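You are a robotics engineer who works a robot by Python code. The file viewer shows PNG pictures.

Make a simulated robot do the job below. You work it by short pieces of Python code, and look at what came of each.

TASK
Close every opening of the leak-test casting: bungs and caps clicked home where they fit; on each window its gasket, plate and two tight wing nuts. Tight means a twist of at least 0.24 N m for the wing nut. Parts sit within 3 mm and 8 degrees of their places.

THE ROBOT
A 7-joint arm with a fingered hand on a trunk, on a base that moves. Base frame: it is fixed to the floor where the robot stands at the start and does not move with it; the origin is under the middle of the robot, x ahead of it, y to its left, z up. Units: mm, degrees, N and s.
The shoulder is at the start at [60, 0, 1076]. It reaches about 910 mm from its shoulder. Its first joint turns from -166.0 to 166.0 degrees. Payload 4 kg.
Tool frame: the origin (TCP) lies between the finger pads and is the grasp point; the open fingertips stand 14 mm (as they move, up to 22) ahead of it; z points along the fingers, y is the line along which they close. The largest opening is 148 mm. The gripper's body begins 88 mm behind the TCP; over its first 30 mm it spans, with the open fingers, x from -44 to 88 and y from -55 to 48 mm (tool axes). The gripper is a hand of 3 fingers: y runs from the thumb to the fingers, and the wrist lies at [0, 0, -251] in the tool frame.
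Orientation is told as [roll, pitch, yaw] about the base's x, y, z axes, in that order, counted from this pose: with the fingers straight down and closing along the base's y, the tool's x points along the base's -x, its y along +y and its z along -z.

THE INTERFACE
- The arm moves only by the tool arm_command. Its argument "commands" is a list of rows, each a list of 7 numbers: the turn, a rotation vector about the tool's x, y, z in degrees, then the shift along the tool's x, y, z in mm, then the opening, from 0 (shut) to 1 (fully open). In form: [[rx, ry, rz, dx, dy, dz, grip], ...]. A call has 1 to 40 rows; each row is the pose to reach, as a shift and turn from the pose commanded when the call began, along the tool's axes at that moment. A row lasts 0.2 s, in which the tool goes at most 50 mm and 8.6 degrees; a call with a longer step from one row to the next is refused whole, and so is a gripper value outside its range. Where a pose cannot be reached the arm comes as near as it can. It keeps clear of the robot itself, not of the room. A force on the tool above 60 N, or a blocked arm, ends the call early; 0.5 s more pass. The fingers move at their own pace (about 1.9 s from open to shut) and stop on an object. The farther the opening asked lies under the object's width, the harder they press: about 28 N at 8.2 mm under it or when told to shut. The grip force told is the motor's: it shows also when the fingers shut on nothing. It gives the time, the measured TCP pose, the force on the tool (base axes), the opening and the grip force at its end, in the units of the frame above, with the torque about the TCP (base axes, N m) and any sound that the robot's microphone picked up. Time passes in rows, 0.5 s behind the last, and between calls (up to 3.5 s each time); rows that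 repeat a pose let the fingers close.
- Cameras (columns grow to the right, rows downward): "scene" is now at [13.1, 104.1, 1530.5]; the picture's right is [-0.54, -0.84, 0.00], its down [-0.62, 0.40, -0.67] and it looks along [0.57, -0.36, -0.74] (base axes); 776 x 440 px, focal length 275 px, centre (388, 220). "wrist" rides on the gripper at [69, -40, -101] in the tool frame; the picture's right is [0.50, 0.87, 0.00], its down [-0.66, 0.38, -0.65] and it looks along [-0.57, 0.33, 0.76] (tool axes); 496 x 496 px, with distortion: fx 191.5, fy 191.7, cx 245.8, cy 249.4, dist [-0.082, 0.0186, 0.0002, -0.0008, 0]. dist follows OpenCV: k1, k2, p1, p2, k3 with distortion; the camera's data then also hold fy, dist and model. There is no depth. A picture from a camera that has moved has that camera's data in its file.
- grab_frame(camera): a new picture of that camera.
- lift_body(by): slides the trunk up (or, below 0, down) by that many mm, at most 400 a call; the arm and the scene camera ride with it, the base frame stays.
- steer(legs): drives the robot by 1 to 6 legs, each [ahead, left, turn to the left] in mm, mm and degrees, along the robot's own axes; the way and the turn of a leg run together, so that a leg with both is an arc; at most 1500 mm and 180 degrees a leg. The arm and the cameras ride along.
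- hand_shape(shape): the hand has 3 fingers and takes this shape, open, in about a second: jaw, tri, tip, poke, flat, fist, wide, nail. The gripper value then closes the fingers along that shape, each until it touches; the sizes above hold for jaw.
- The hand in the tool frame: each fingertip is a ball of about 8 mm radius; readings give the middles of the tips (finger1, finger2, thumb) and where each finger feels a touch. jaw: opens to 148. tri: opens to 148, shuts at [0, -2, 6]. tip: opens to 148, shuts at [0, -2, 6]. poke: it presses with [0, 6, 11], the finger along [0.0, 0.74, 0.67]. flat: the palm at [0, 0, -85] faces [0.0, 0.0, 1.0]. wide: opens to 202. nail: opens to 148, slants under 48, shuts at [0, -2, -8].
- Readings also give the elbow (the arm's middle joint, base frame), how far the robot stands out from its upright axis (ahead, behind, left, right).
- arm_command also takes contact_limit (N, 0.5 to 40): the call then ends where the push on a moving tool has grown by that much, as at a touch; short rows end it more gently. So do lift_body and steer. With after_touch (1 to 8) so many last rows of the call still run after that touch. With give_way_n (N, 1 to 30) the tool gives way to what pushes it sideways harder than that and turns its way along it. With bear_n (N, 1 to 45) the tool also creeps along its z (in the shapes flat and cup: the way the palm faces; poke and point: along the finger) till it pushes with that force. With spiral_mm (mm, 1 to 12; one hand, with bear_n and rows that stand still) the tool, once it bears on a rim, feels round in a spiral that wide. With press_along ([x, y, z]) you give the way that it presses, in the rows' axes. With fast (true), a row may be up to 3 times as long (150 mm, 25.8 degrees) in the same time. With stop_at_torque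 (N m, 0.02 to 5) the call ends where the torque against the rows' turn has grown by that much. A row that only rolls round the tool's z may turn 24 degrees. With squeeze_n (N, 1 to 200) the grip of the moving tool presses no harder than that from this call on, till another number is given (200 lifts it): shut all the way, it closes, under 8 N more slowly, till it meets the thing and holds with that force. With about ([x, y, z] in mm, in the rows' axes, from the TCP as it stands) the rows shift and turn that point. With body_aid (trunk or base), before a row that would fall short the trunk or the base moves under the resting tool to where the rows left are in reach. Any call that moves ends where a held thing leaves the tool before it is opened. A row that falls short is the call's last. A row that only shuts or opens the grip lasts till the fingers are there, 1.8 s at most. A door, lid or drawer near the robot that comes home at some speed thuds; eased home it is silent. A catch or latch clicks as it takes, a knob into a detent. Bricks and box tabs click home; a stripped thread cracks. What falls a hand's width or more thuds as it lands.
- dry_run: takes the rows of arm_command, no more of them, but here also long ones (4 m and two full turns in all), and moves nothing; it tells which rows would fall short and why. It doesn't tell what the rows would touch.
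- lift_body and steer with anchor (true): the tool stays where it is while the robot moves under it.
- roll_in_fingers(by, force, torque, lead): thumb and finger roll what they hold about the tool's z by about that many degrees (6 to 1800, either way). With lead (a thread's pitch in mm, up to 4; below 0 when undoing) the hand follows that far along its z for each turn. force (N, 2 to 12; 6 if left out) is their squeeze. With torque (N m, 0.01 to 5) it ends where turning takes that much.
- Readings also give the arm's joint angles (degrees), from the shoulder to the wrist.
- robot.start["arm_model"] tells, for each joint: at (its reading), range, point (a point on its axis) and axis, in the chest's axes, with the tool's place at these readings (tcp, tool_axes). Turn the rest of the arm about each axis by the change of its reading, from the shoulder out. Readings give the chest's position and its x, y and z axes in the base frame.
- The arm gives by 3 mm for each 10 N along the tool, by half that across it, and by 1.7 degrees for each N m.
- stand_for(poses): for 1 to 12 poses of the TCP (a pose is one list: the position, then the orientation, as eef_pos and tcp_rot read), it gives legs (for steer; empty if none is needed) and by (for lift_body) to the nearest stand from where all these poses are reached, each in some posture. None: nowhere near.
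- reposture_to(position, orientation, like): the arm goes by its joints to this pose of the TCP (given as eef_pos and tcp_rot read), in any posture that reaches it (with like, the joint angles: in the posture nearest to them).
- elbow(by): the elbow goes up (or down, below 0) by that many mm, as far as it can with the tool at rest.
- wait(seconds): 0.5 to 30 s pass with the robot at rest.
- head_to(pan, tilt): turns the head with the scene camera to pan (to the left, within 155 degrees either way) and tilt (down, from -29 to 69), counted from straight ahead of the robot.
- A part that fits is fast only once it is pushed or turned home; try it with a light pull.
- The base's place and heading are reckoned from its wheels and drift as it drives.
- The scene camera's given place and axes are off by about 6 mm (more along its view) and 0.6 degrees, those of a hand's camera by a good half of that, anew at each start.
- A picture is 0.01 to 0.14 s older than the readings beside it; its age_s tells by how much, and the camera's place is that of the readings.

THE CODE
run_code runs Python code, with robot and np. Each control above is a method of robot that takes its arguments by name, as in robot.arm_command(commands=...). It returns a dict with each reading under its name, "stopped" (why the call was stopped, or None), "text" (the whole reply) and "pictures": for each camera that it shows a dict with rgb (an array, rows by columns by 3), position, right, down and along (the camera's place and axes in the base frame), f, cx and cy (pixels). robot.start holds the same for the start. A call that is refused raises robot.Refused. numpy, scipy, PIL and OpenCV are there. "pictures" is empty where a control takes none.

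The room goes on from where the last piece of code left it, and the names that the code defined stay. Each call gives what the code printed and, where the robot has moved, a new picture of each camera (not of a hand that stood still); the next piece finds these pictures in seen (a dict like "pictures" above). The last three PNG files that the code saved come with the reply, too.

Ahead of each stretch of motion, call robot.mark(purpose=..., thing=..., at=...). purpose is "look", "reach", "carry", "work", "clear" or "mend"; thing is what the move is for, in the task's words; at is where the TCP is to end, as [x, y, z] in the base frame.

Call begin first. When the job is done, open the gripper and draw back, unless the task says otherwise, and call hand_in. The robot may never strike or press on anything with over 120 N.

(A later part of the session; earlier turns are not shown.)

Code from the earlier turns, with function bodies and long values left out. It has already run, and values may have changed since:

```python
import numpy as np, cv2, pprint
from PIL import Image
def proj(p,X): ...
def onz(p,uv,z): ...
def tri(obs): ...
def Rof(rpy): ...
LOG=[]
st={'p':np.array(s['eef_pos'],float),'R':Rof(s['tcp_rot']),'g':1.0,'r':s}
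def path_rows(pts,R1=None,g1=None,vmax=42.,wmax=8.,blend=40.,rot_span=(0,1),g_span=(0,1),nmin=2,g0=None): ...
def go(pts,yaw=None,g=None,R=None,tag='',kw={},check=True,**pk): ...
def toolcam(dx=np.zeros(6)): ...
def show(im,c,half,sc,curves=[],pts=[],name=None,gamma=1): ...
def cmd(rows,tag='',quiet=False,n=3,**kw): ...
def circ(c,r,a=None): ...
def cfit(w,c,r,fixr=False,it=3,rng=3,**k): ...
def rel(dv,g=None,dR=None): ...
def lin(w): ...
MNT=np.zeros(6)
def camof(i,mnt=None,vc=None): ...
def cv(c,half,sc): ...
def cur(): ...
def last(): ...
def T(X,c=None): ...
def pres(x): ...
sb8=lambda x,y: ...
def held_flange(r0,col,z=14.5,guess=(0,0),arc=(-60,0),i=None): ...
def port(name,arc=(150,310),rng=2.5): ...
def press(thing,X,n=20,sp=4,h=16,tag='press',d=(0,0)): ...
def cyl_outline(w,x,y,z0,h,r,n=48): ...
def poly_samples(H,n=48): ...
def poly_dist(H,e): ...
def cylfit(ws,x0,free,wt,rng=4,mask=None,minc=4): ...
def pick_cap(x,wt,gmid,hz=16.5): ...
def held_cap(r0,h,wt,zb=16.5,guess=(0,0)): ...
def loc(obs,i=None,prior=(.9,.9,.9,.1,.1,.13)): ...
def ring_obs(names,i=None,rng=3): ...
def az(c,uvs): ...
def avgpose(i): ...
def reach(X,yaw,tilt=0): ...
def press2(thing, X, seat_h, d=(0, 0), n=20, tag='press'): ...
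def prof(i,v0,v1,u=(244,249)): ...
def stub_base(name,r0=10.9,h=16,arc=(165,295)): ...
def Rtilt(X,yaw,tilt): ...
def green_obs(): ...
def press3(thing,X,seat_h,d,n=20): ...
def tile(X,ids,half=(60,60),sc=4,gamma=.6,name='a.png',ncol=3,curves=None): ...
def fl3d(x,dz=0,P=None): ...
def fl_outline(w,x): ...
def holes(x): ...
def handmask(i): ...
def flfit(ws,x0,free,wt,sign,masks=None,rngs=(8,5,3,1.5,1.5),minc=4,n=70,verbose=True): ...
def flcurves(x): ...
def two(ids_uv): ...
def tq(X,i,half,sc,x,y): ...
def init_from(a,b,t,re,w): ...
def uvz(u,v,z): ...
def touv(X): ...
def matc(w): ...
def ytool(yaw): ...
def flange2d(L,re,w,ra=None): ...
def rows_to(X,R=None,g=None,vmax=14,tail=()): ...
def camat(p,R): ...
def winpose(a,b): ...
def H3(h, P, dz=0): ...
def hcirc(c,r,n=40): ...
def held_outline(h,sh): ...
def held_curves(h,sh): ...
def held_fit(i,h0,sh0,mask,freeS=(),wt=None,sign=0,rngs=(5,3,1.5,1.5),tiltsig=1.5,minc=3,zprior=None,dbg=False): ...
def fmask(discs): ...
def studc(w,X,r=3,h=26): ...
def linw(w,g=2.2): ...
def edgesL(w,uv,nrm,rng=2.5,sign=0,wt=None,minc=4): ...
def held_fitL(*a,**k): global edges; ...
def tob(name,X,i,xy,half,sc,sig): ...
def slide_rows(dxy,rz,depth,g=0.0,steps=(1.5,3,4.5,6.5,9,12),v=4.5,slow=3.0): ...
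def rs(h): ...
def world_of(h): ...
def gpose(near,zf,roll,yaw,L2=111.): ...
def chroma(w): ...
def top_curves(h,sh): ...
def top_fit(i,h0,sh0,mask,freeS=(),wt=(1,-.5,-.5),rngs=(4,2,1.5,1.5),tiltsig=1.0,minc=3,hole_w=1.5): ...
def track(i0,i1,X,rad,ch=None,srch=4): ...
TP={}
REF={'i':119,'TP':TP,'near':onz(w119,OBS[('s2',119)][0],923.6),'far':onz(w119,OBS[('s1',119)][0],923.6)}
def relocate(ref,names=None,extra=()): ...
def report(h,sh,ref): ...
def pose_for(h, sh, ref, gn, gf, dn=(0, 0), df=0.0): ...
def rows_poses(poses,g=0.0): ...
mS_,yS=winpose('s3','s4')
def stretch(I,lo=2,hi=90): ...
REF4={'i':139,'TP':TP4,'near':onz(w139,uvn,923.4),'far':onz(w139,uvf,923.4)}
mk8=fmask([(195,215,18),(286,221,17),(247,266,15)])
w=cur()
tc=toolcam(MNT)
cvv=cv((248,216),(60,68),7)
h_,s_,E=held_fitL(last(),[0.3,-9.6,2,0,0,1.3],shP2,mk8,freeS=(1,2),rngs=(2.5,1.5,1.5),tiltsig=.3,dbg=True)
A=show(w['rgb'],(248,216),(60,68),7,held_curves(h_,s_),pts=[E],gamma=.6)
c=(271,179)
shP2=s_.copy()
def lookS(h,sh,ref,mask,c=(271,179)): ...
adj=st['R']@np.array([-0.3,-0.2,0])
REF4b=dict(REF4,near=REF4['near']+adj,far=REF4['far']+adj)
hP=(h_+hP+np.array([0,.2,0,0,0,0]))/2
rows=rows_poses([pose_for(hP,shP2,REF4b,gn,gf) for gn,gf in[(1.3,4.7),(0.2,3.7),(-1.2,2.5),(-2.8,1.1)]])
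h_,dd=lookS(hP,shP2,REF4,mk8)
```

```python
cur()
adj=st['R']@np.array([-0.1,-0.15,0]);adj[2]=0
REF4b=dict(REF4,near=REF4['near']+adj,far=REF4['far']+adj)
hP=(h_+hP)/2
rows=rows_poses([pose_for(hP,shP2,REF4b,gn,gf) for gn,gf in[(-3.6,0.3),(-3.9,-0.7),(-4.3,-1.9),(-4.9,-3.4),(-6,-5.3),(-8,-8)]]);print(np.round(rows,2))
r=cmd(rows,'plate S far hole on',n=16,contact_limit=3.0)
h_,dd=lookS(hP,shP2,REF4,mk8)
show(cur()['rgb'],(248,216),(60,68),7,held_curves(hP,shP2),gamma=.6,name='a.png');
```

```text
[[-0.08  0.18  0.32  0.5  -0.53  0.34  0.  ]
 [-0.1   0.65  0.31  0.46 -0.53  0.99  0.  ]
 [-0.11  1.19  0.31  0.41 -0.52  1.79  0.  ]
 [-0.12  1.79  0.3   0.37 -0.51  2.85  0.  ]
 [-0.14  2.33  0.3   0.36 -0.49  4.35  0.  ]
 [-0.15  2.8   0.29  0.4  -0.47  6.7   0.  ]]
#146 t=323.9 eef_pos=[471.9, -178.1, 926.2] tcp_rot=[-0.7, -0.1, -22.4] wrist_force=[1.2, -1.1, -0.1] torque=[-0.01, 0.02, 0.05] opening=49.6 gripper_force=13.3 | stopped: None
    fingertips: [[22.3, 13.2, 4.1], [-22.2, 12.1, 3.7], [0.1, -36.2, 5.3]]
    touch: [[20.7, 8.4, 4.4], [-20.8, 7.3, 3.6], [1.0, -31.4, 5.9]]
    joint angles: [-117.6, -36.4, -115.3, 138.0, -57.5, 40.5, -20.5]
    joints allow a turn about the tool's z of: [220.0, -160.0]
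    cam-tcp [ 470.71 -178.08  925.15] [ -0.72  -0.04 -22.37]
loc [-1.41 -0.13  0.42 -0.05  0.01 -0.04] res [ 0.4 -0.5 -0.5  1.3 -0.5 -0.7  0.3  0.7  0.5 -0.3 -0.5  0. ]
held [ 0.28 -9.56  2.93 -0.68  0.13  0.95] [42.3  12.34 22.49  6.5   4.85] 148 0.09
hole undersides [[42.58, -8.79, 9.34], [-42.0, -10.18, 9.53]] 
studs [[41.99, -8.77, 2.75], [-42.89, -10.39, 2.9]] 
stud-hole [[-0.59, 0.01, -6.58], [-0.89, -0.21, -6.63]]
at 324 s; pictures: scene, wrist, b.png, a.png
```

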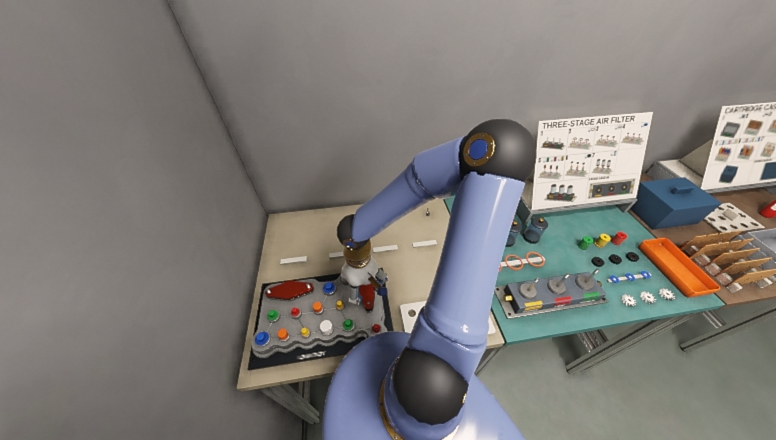

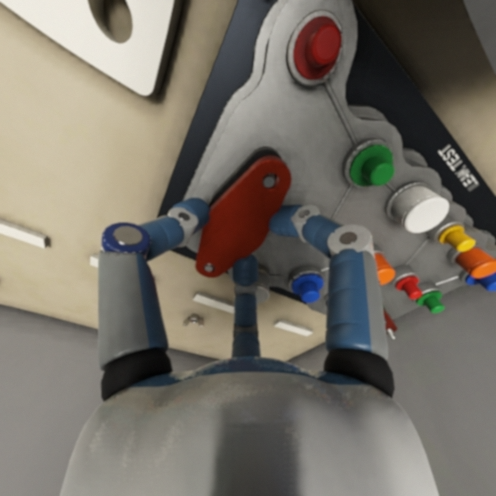

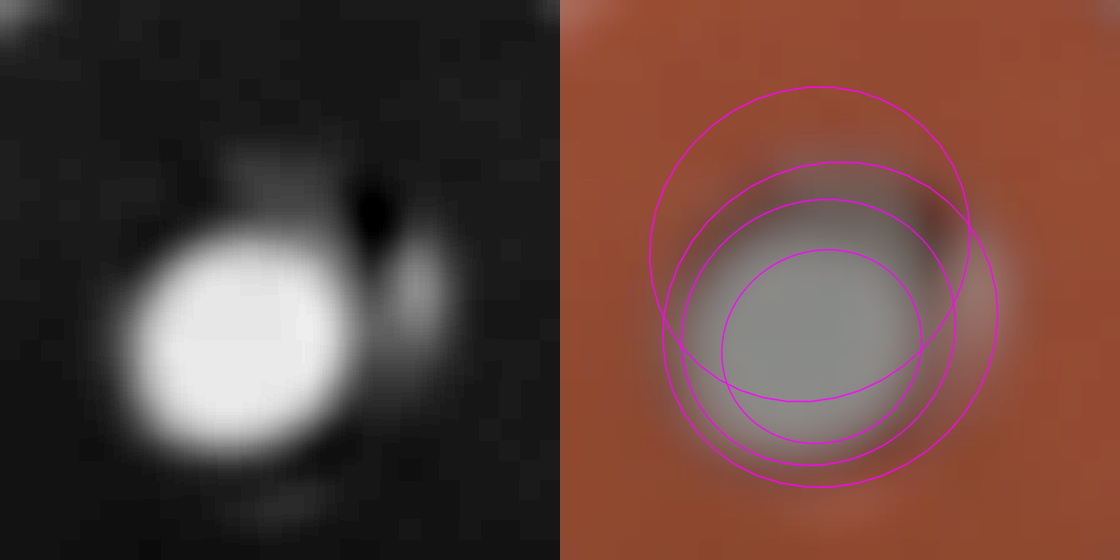

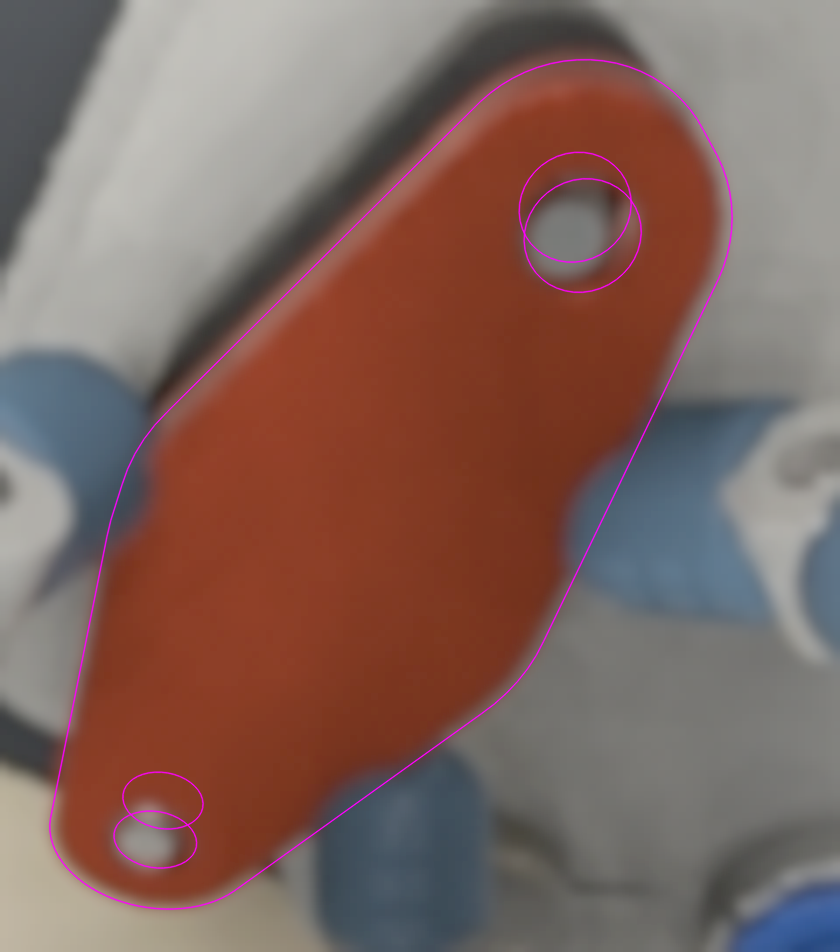

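```python
cur()
rows=[rel(np.array([0,0,-z])+st['R']@np.array([-0.8,-0.5,0])) for z in(2.5,6,9.5,12,13.2,14.2)]
r=cmd(rows,'slide plate S',n=4,contact_limit=5.0)
cur();p=st['p'].copy();print(p)
if p[2]<915:
    robot.mark(purpose='clear',thing='small plate',at=[float(x) for x in p+[0,0,42]])
    rows=[[0,0,0,0,0,-.5,0.38],[0,0,0,0,0,-.5,0.455],[0,0,0,0,0,-1.5,0.455]]+path_rows([p+[0,0,42]],None,0.455,g0=0.455,vmax=16)
    r=cmd(rows,'clear plate S',n=24)
w=cur()
xx=[mS_[0],mS_[1],yS,906.7,6.5,42.3,12.3,22.5]
show(w['rgb'],(250,205),(90,95),5,flcurves(xx)(w),gamma=.6,name='a.png');
```

```text
#147 t=325.5 eef_pos=[470.8, -179.4, 914.0] tcp_rot=[-0.6, -0.1, -22.4] wrist_force=[0.8, 0.2, 1.0] torque=[0.05, 0.03, 0.0] opening=49.6 gripper_force=13.3 | stopped: stopped in row 5: the force on the tool changed by as much as was asked; the commanded pose now lies on the row's line, as far along as the tool got
    fingertips: [[22.3, 13.2, 4.1], [-22.2, 12.1, 3.7], [0.1, -36.2, 5.3]]
    touch: [[20.6, 8.3, 5.8], [-20.8, 6.9, 4.7], [1.8, -31.3, 5.7]]
    joint angles: [-119.4, -37.7, -118.0, 138.0, -60.2, 39.4, -18.7]
    joints allow a turn about the tool's z of: [210.0, -160.0]
    stopped in row 5: the force on the tool changed by as much as was asked; the commanded pose now lies on the row's line, as far along as the tool got
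    cam-tcp [ 470.2  -179.14  914.52] [ -0.64  -0.05 -22.5 ]
[ 471.66 -181.63  914.26]
#148 t=328.0 eef_pos=[470.0, -179.0, 955.7] tcp_rot=[-0.6, -0.2, -22.6] wrist_force=[-0.2, -0.7, 0.3] torque=[0.02, -0.03, 0.01] opening=67.3 gripper_force=0.0 | stopped: None
    fingertips: [[35.3, 20.9, 6.0], [-36.1, 20.3, 6.0], [-0.8, -42.2, 6.0]]
    joint angles: [-111.0, -33.8, -107.3, 137.3, -50.9, 44.2, -25.8]
    joints allow a turn about the tool's z of: [230.0, -160.0]
    cam-tcp [ 470.11 -177.96  955.41] [ -0.75  -0.1  -22.44]
at 328 s; pictures: scene, wrist, a.png
```

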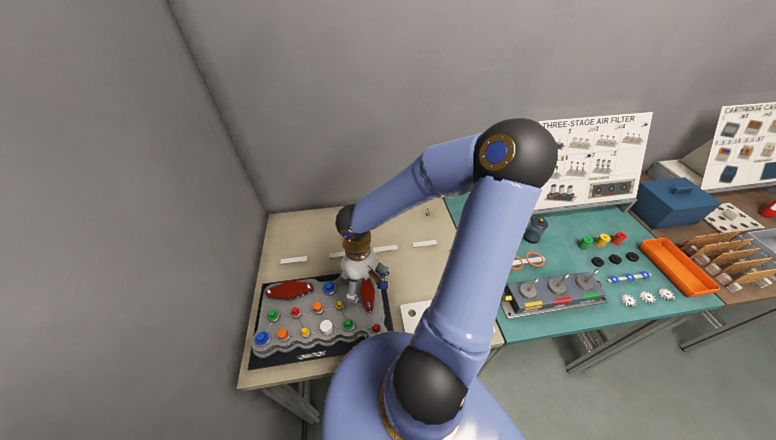

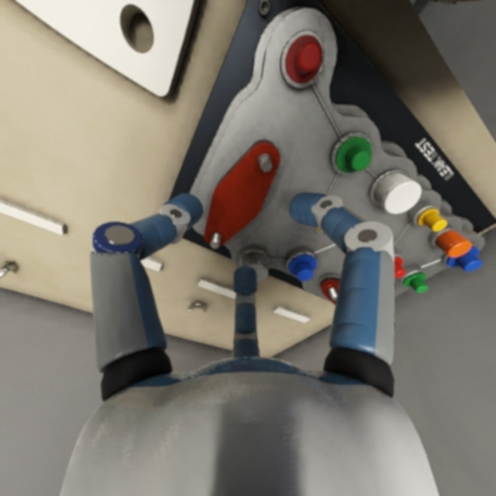

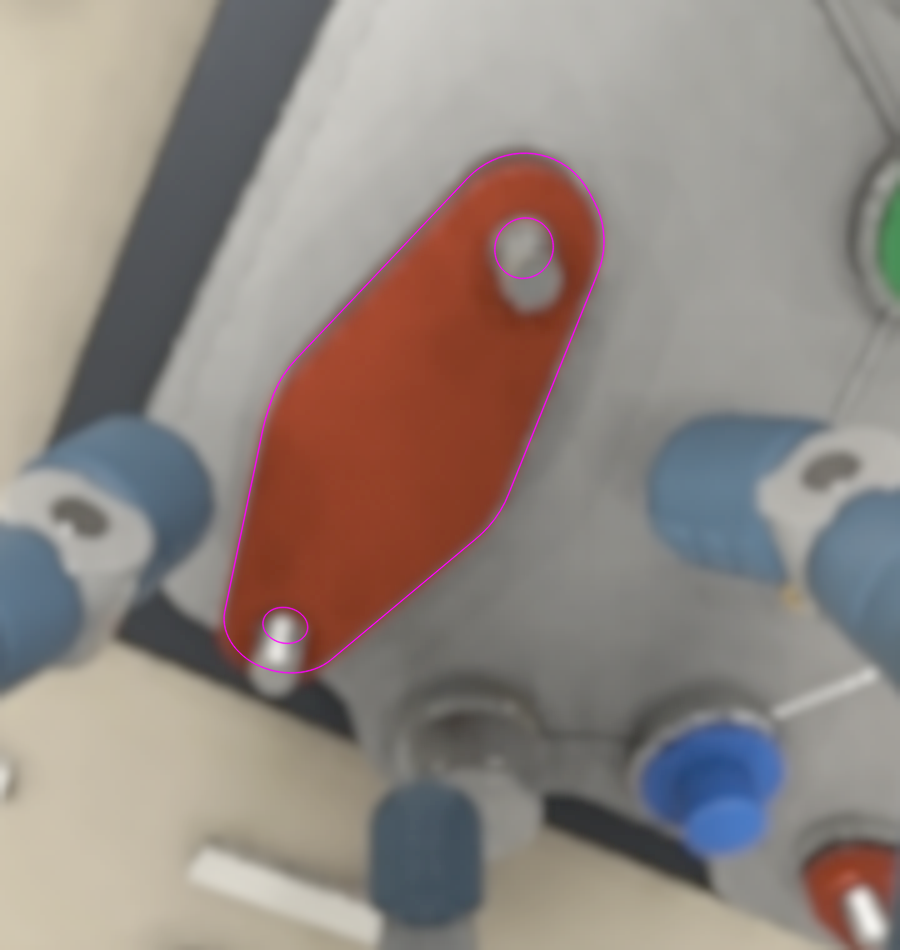

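```python
relocate(REF4)
w148=camof(148)
h0=np.r_[T(np.r_[(REF4['near']+REF4['far'])[:2]/2,906.7]),0,0,1.3]
h_,_=held_fitL(148,h0,shP2,fmask([(215,240,10)]),rngs=(2.5,1.5),tiltsig=3);print('small plate holes top',st['p']+H3(h_,np.array([[42.3,0],[-42.3,0]]))@st['R'].T)
NUT={'n1':np.array([714.8,-241.5,861]),'n2':np.array([767.,-382,861]),'n3':np.array([659.,-563,861]),'n4':np.array([458.,-516,861])}
vis={}
for n,X in NUT.items():
    L=[]
    for i in range(1,149):
        if LOG[i].get('w') is None or 'pc' not in LOG[i]: continue
        c=camof(i);uv=proj(c,X)[0];dist=np.linalg.norm(c['position']-X)
        if np.all(np.isfinite(uv)) and 20<uv[0]<476 and 20<uv[1]<400 and not handmask(i)[int(uv[1]),int(uv[0])] and (X-c['position'])@c['along']>0.5*dist: L.append((round(dist),i))
    vis[n]=sorted(L)[:14];print(n,vis[n])
tile(NUT['n1'],[i for d,i in vis['n1'][:12]],half=(45,45),sc=4,ncol=4,gamma=.8,name='a.png')
tile(NUT['n4'],[i for d,i in vis['n4'][:12]],half=(45,45),sc=4,ncol=4,gamma=.8,name='b.png')
```

```text
loc [-0.48 -0.84  0.48 -0.01 -0.    0.13] res [-1.1 -0.   0.3  0.2  0.6 -0.3  0.4  0.3  0.2 -0.2 -0.7  0.3 -0.1 -0.2]
held [ 1.13 -9.85 44.17  0.61  1.2  -0.03] [42.3  12.34 22.49  6.5   4.85] 184 0.22
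small plate holes top [[ 426.77 -174.57  912.75]
 [ 504.82 -207.17  911.2 ]]
n1 [(124, 57), (124, 58), (126, 121), (127, 122), (135, 91), (136, 92), (155, 56), (158, 120), (159, 90), (177, 100), (179, 101), (197, 99), (225, 65), (226, 66)]
n2 [(121, 100), (121, 101), (150, 99), (246, 82), (246, 83), (252, 74), (255, 73), (256, 81), (267, 72), (306, 140), (337, 40), (338, 39), (352, 38), (525, 30)]
n3 [(114, 82), (114, 83), (140, 81), (151, 74), (153, 73), (175, 72), (334, 47), (335, 48), (346, 46), (462, 132)]
n4 [(147, 142), (149, 141), (170, 140), (252, 12), (255, 13), (256, 29), (269, 11)]
at 328 s; pictures: a.png, b.png
```

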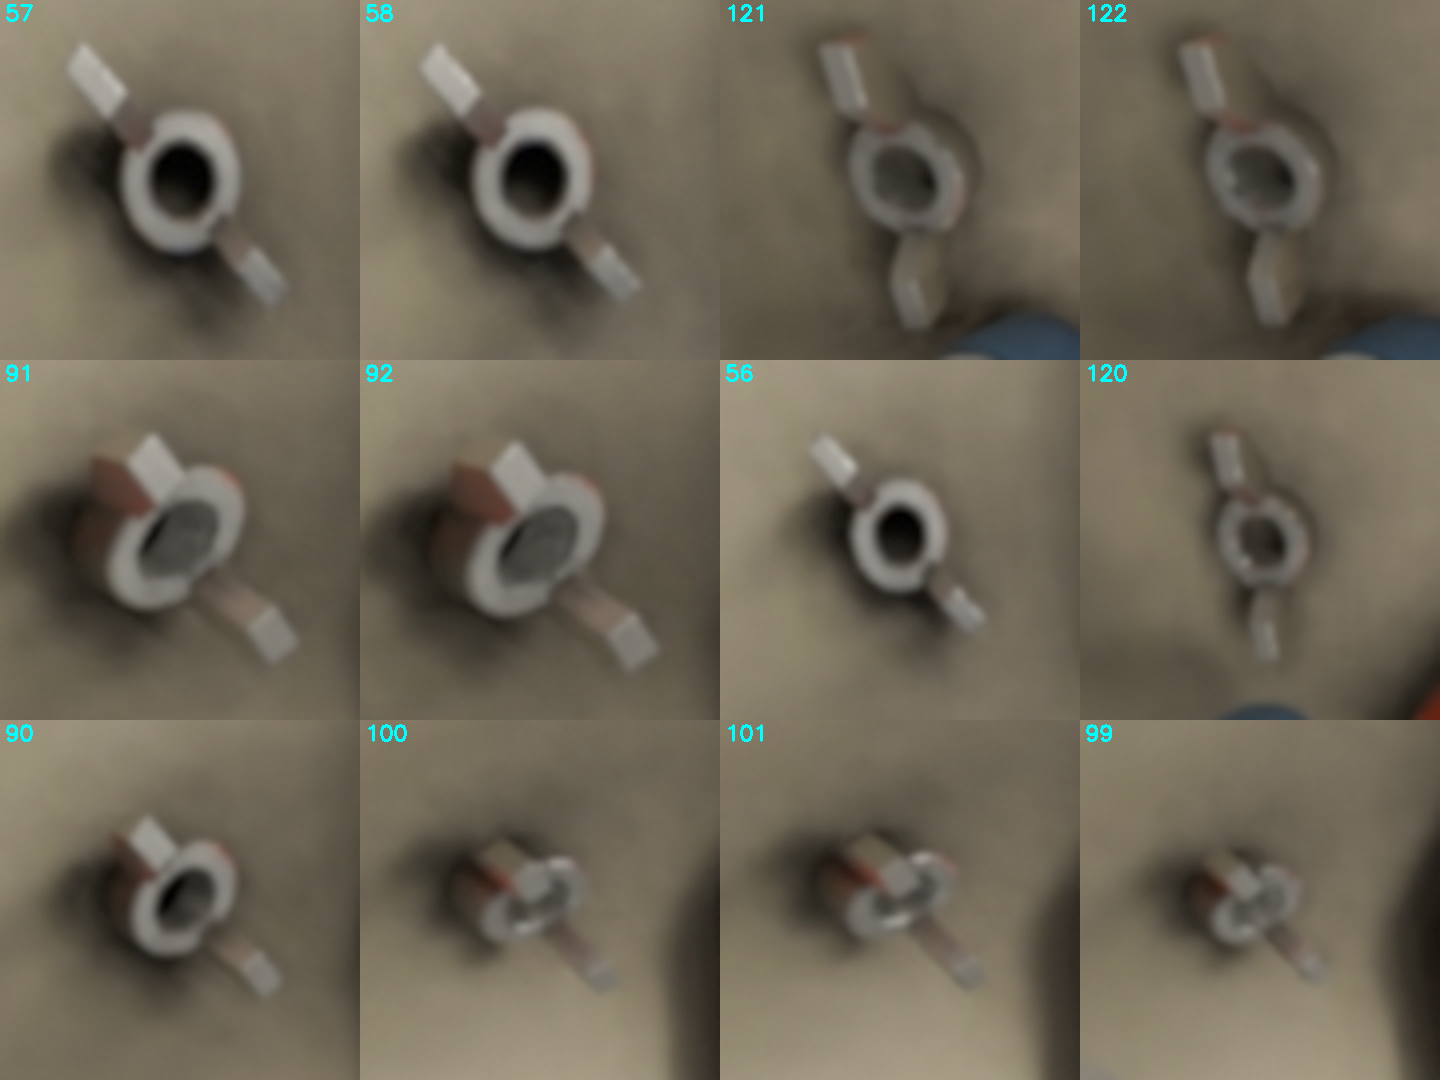

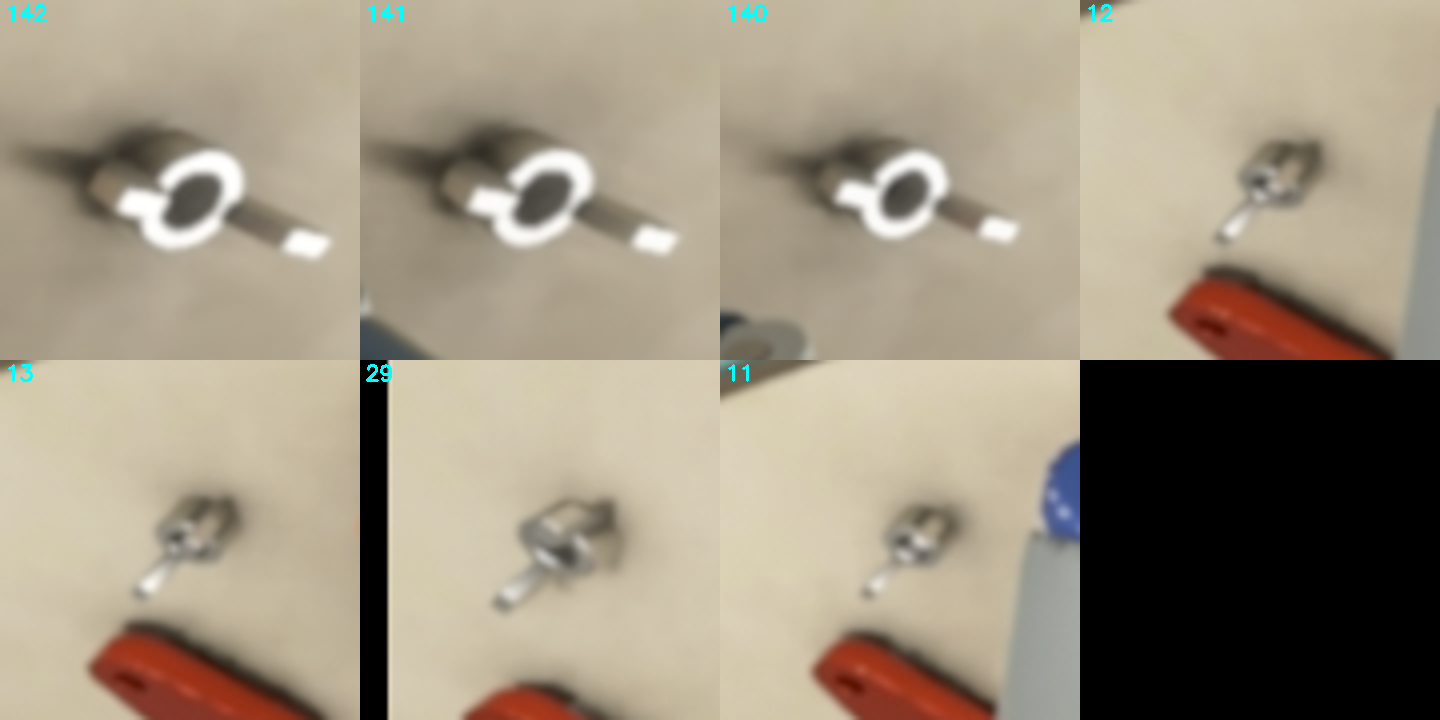

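```python
def tp(X,i,xy,half=45,sc=4):
    c=np.round(proj(camof(i),X)[0]);return (camof(i),cv(c,half,sc)(xy[0]%360,xy[1]%360))
X=NUT['n1']
hub,res_=tri([tp(X,57,(181,181)),tp(X,121,(906,177)),tp(X,91,(176,538)),tp(X,56,(900,535)),tp(X,120,(1263,539)),tp(X,90,(184,898))]);print('hub top',hub,res_)
wa,res_=tri([tp(X,57,(75,57)),tp(X,121,(835,43)),tp(X,91,(140,446)),tp(X,56,(819,442)),tp(X,120,(1224,433))]);print('wing A outer',wa,res_,np.linalg.norm((wa-hub)[:2]))
wa2,res_=tri([tp(X,57,(117,105)),tp(X,121,(855,112)),tp(X,91,(172,488))]);print('wing A inner',wa2,res_,np.linalg.norm((wa2-hub)[:2]))
wb,res_=tri([tp(X,57,(278,297)),tp(X,121,(920,328)),tp(X,91,(287,655)),tp(X,56,(977,627)),tp(X,120,(1268,660))]);print('wing B outer',wb,res_,np.linalg.norm((wb-hub)[:2]))
wb2,res_=tri([tp(X,57,(249,259)),tp(X,121,(903,280)),tp(X,91,(258,618))]);print('wing B inner',wb2,res_,np.linalg.norm((wb2-hub)[:2]))
d=wb-wa;print('heading',np.degrees(np.arctan2(d[1],d[0])))
for i in(57,121,91):
    print(i,cfit(lin(camof(i)),hub,4.2,rng=2)[:2],cfit(lin(camof(i)),hub,7.8,rng=2)[:2])
tile(NUT['n2'],[100,101,99,82,140,129],half=(55,55),sc=4,ncol=3,gamma=.8,name='a.png')
tile(NUT['n3'],[82,83,81,74,72,140],half=(55,55),sc=4,ncol=3,gamma=.8,name='b.png')
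```

```text
hub top [ 714.62 -241.84  860.57] [0.8, 0.84, 0.57, 0.74, 0.52, 0.82]
wing A outer [ 716.37 -259.33  869.05] [0.84, 0.96, 0.19, 0.96, 0.84] 17.577816269668688
wing A inner [ 715.66 -252.52  868.89] [0.44, 0.67, 0.36] 10.727889894797666
wing B outer [ 712.92 -223.86  869.94] [0.34, 1.16, 0.86, 1.19, 1.12] 18.059076976452655
wing B inner [ 713.7  -230.1   868.48] [0.92, 0.91, 0.07] 11.770402024209632
heading 95.56261145717153
57 (array([ 714.8 , -241.52,  860.57]), np.float64(4.857313810972999)) (array([ 714.98, -241.41,  860.57]), np.float64(7.50894603323167))
121 (array([ 714.52, -241.85,  860.57]), np.float64(4.790240369856544)) (array([ 714.2 , -241.84,  860.57]), np.float64(7.7808929326837895))
91 (array([ 714.86, -241.68,  860.57]), np.float64(4.863413969235135)) (array([ 714.99, -241.96,  860.57]), np.float64(7.653145291382785))
at 328 s; pictures: a.png, b.png
```

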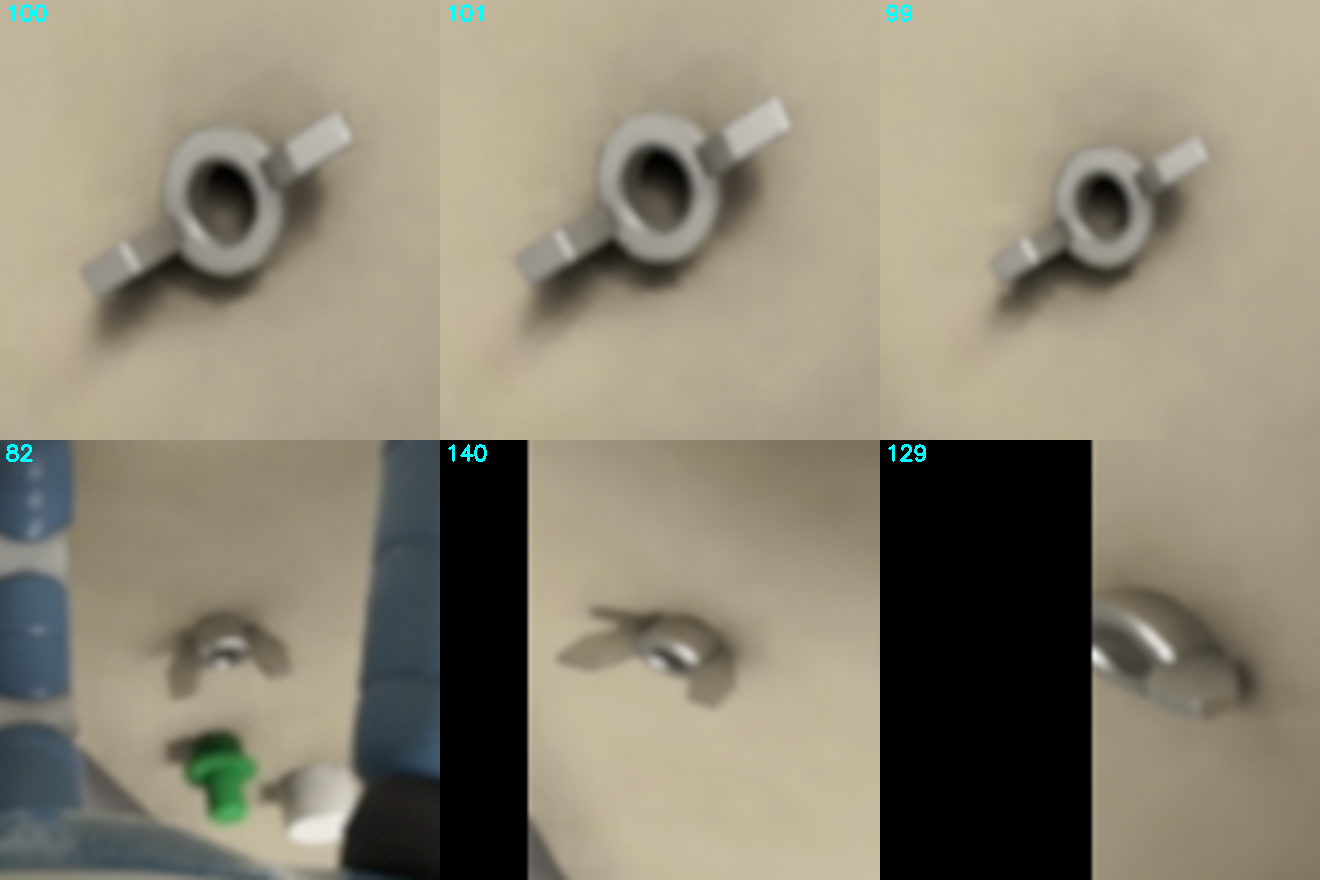

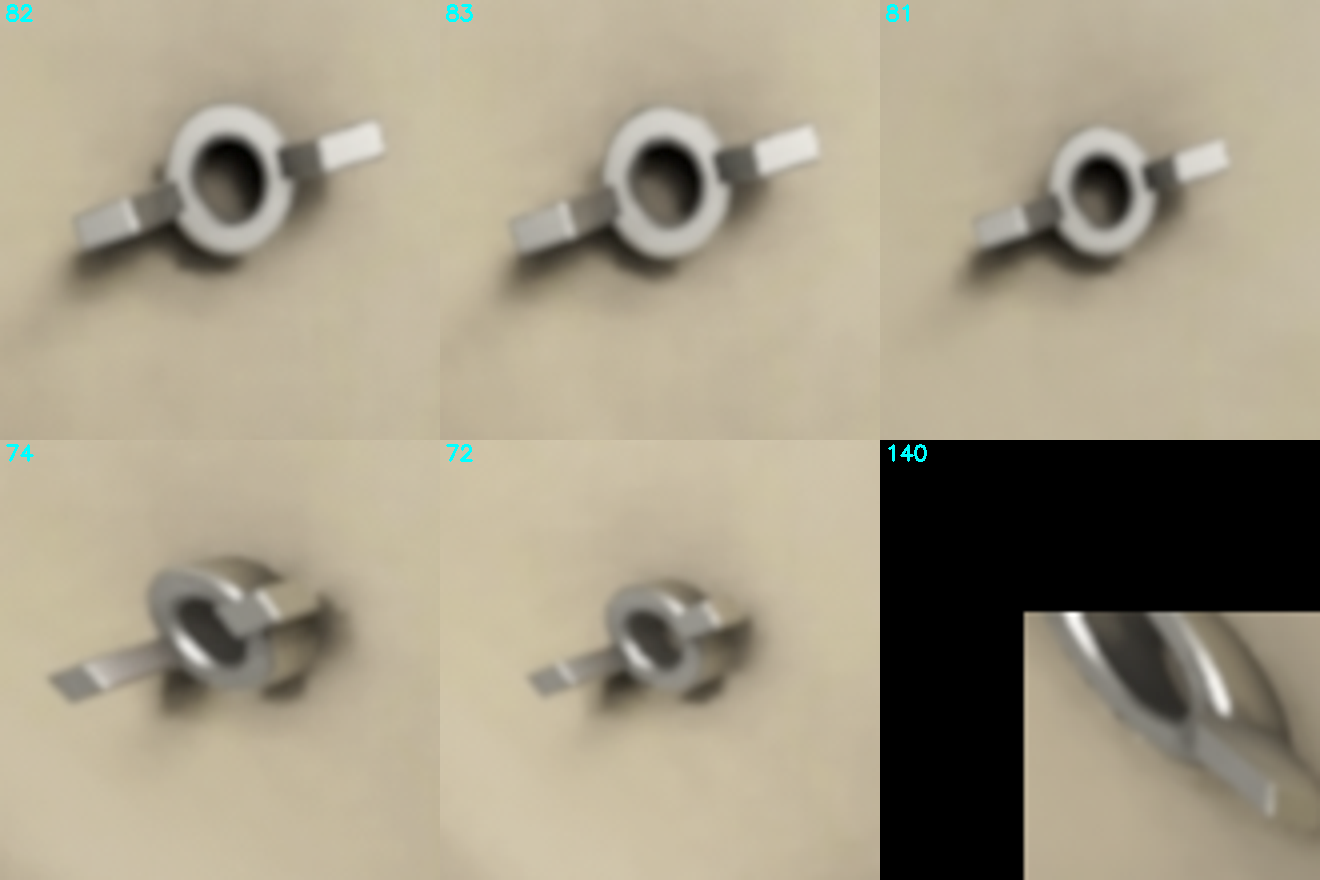

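```python
def tz(X,i,xy,z,half=55,sc=4):
    c=np.round(proj(camof(i),X)[0]);m=2*half*sc;return onz(camof(i),cv(c,half,sc)(xy[0]%m,xy[1]%m),z)
NP={}
def nutpose(n,obs,half=55):
    H=[];A=[]
    for i,h,a,b in obs:
        H.append(tz(NUT[n],i,h,860.6,half));d=tz(NUT[n],i,a,869.3,half)-tz(NUT[n],i,b,869.3,half);A.append(np.degrees(np.arctan2(d[1],d[0]))%180)
    print(n,np.round(H,1).tolist(),np.round(A,1));NP[n]=(np.mean(H,0),np.mean(A))
nutpose('n2',[(100,(223,202),(88,284),(346,124)),(99,(1105,207),(996,273),(1203,147))])
nutpose('n3',[(82,(229,180),(77,236),(382,136)),(81,(1102,191),(978,237),(1227,152)),(74,(212,630),(60,690),(264,606))])
nutpose('n4',[(142,(193,201),(118,201),(327,247)),(140,(905,195),(837,191),(1017,233))],45)
NP['n1']=(np.array([714.7,-241.7,860.6]),95.6)
def nut_curves(w,c,hd):
    a=np.radians(hd);e=np.array([np.cos(a),np.sin(a),0]);n=np.array([-e[1],e[0],0]);out=[proj(w,circ(c,7.8)),proj(w,circ(c,4.7))]
    for s in(1,-1): out.append(proj(w,np.array([c+s*e*r+n*t+[0,0,8.7] for r,t in[(11.2,1.9),(17.8,1.9),(17.8,-1.9),(11.2,-1.9),(11.2,1.9)]])))
    return out
# plate tops: compare the top face's outline at several heights
ims=[]
for i,ref,sh in((148,REF4,[42.3,12.3,22.5]),(128,REF,[55.5,12.3,27.6])):
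    if i==128:
        obs=[(X,track(119,128,X,rad)[0],.3) for X,rad in TP.values()];loc(obs,i=128)
    ww=camof(i);m=(ref['near']+ref['far'])/2;d=ref['far']-ref['near'];yw=np.degrees(np.arctan2(d[1],d[0]))
    for k in('near','far'):
        cs=[]
        for z in(904,907,910):
            x=[m[0],m[1],yw,z,6.5]+sh;P=proj(ww,fl3d(x));cs.append(np.vstack([P,P[:1]]))
        ims.append(show(ww['rgb'],proj(ww,np.r_[ref[k][:2],907])[0],26,9,cs,gamma=.6))
Image.fromarray(np.vstack([np.hstack(ims[:2]),np.hstack(ims[2:])])).save('a.png')
```

```text
n2 [[765.1, -383.3, 860.6], [765.3, -382.7, 860.6]] [155.7 155.6]
n3 [[654.8, -565.0, 860.6], [656.0, -565.1, 860.6], [655.7, -565.1, 860.6]] [145.6 145.9 145.2]
n4 [[453.8, -513.2, 860.6], [455.6, -513.7, 860.6]] [176.9 176.4]
loc [ 0.61 -1.02  0.   -0.01 -0.01 -0.01] res [ 0.3  0.  -0.2  0.  -0.2  0.1 -0.3 -0.1  0.1 -0.1 -0.1 -0.1]
at 328 s; pictures: a.png
```

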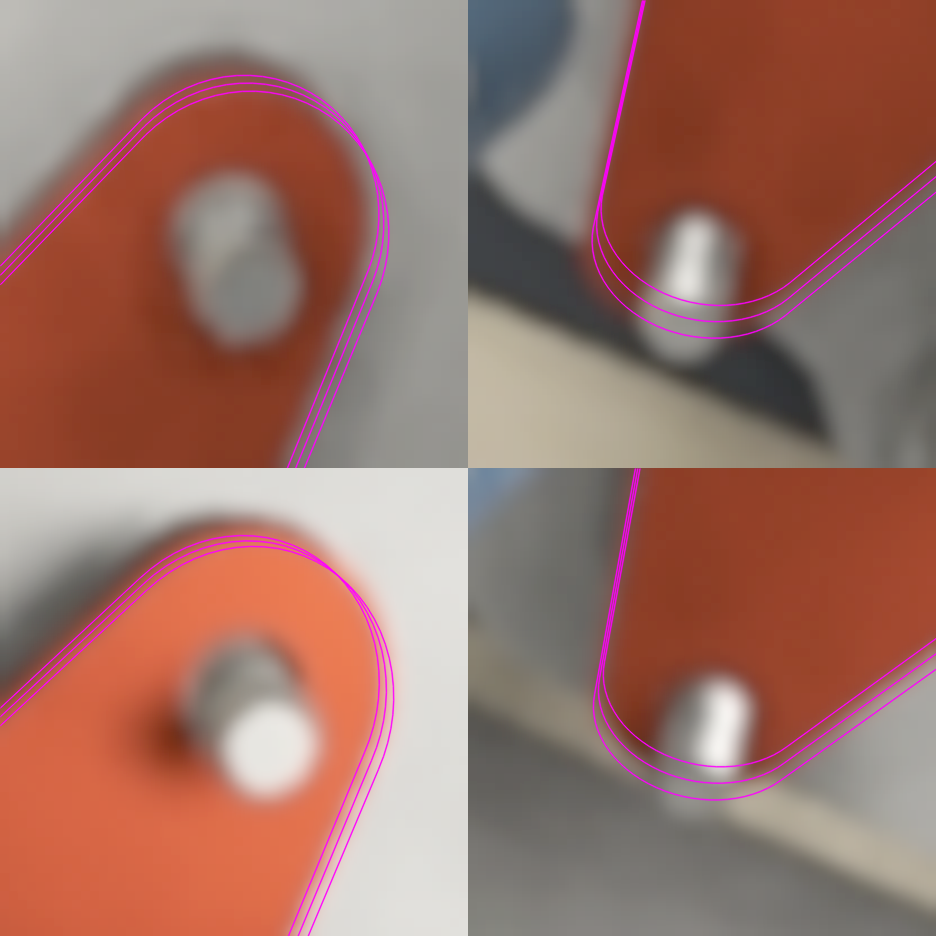

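```python
cur()
c,hd=NP['n3'];tg=np.r_[c[:2],866.]
yaw=hd-120
robot.mark(purpose='reach',thing='wing nut',at=[float(x) for x in tg])
r=go([tg+[-14,30,80],tg+[0,0,28]],yaw=yaw,g=0.27,tag='hover nut n3',kw=dict(n=12),blend=50,rot_span=(0,.9))
w=cur()
show(w['rgb'],(246,200),(60,55),8,nut_curves(w,c,hd),gamma=.7,name='a.png');
```

```text
#149 t=331.2 eef_pos=[657.4, -560.9, 892.8] tcp_rot=[0.5, 0.1, 25.7] wrist_force=[0.5, 0.0, 0.0] torque=[0.0, 0.03, 0.04] opening=39.4 gripper_force=0.1 | stopped: None
    fingertips: [[23.8, 13.6, 6.4], [-24.3, 13.9, 5.8], [0.0, -28.2, 6.2]]
    joint angles: [-122.1, -81.7, -116.5, 39.8, -63.8, 80.5, -138.2]
    joints allow a turn about the tool's z of: [310.0, -30.0]
    cam-tcp [ 657.72 -560.88  892.19] [ 0.54  0.08 25.76]
at 331 s; pictures: scene, wrist, a.png
```

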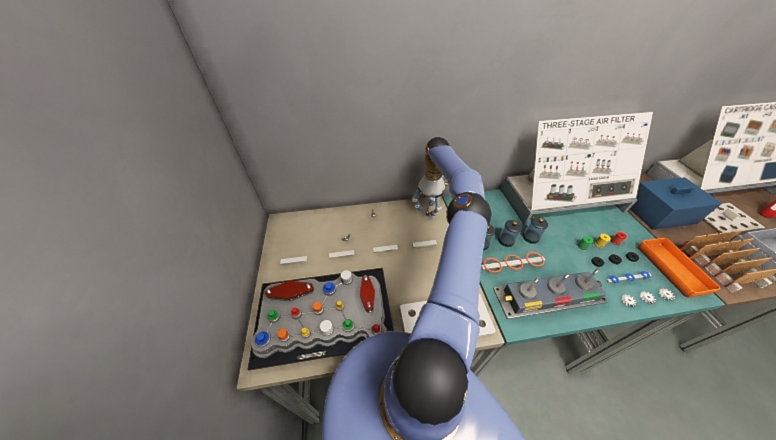

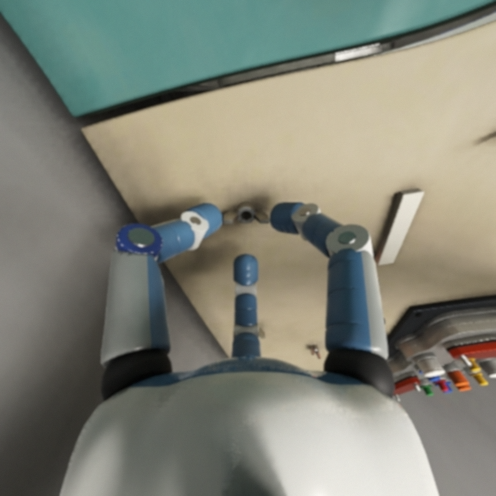

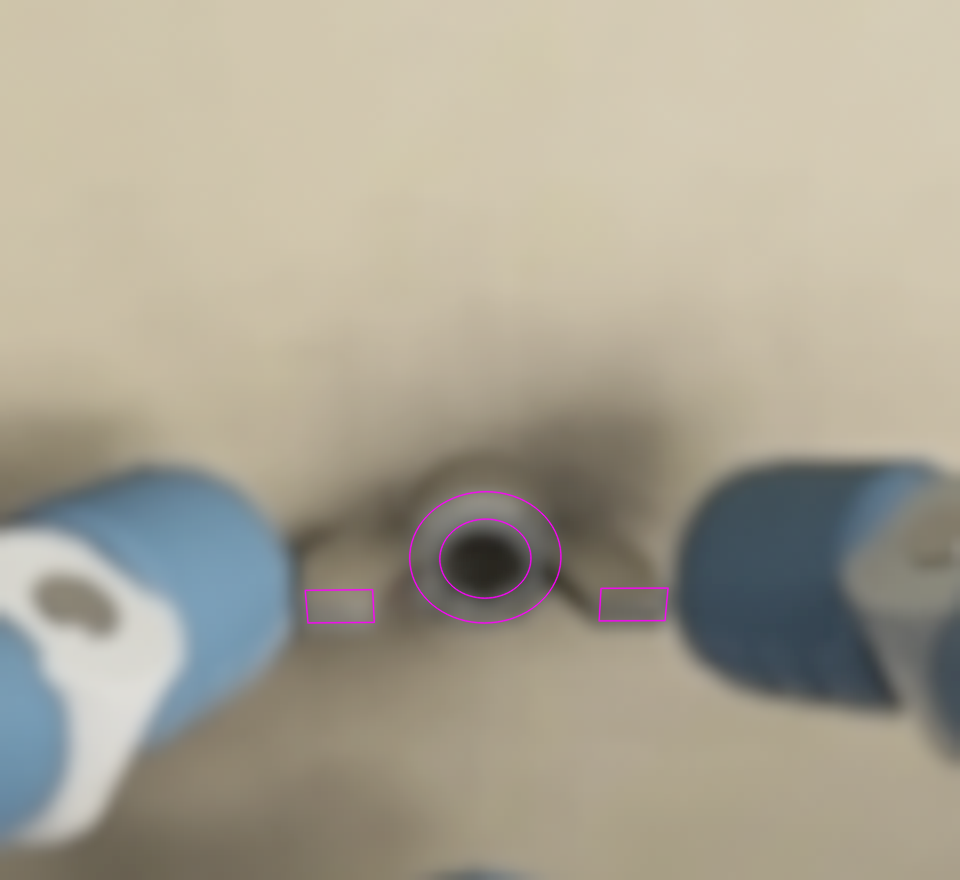

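```python
def nut_down(n,yaw,hubaz,z=865.2,tail=()):
    c,hd=NP[n];cur();Rt=Rof([0,0,yaw])
    tg=np.r_[c[:2],z]-Rt@np.array([np.cos(np.radians(hubaz)),np.sin(np.radians(hubaz)),0])*1.3
    rows=rows_to(tg,Rt,vmax=6,tail=tail);print(np.round(rows[-1],2))
    r=cmd(rows,'down nut '+n,n=12,contact_limit=3.0);w=cur();print('nut in tool',T(c))
    show(w['rgb'],(246,222),(50,45),9,nut_curves(w,c,hd),gamma=.6,name='a.png');return r
r=nut_down('n3',NP['n3'][1]-120,150)
```

```text
[ 0.52 -0.09 -0.11  2.58 -1.14 27.29  0.27]
#150 t=332.8 eef_pos=[653.8, -563.5, 865.4] tcp_rot=[-0.1, -0.2, 25.8] wrist_force=[0.3, 0.0, 0.1] torque=[-0.03, 0.01, 0.03] opening=39.4 gripper_force=0.1 | stopped: None
    fingertips: [[23.8, 13.6, 6.4], [-24.3, 13.9, 5.8], [0.0, -28.2, 6.2]]
    joint angles: [-121.2, -83.6, -117.1, 41.2, -64.9, 77.4, -137.8]
    joints allow a turn about the tool's z of: [310.0, -30.0]
    cam-tcp [ 655.97 -563.4   867.35] [-0.03 -0.14 25.79]
nut in tool [-2.    0.9   5.78]
at 333 s; pictures: scene, wrist, a.png
```

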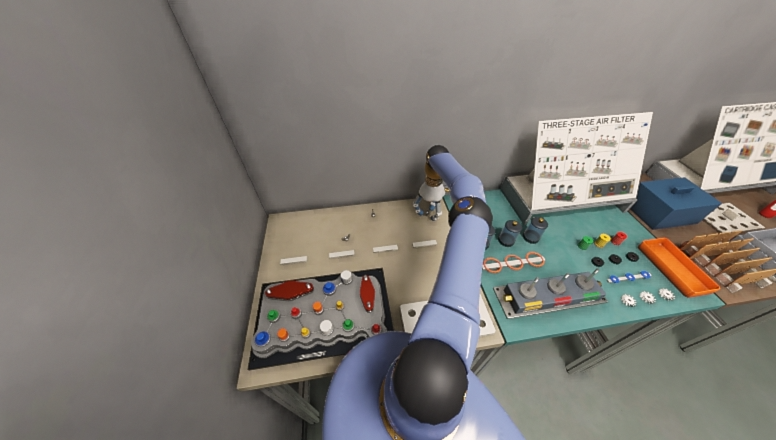

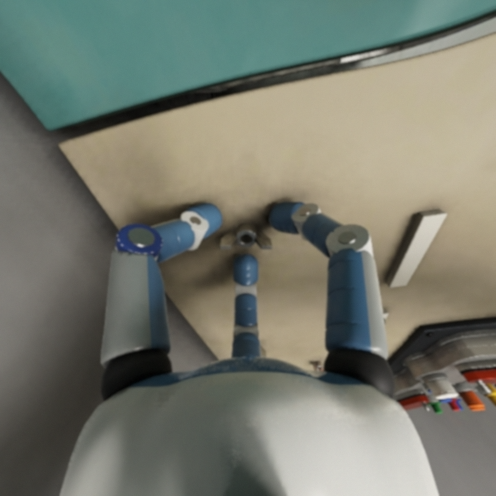

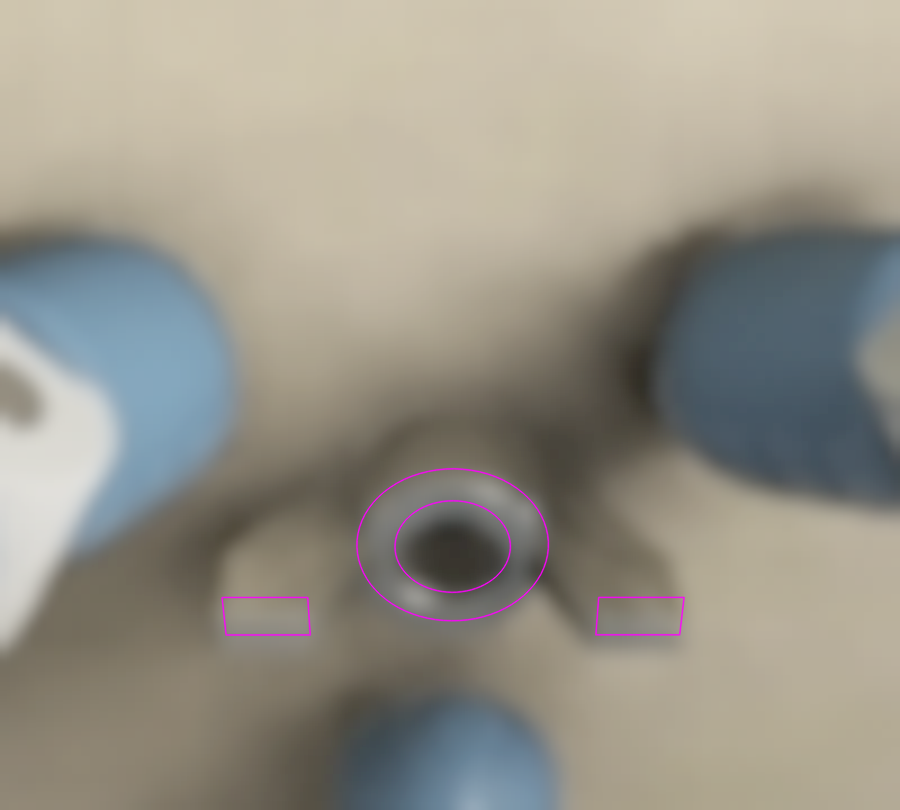

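```python
r=cmd([[0,0,0,-0.7,0.3,0.4,0.21],[0,0,0,-0.7,0.3,0.4,0.0]],'grip nut n3',n=16,squeeze_n=10)
w=cur()
show(w['rgb'],(246,228),(50,45),9,[],gamma=.6,name='a.png');
```

```text
#151 t=334.9 eef_pos=[655.7, -562.5, 865.7] tcp_rot=[-0.1, -0.2, 25.8] wrist_force=[0.2, -0.2, 0.0] torque=[-0.02, -0.04, 0.0] opening=10.0 gripper_force=8.2 | stopped: None
    fingertips: [[12.4, 5.4, 6.0], [-13.9, 7.8, 6.1], [-0.5, -13.2, 6.2]]
    touch: [[5.9, 4.5, 5.4], [-7.5, 4.6, 6.2], [-1.5, -7.7, 6.7]]
    joint angles: [-121.3, -83.6, -117.1, 41.2, -64.9, 77.4, -137.7]
    joints allow a turn about the tool's z of: [310.0, -30.0]
    cam-tcp [ 655.3  -563.32  864.12] [-0.13 -0.09 25.76]
at 335 s; pictures: scene, wrist, a.png
```

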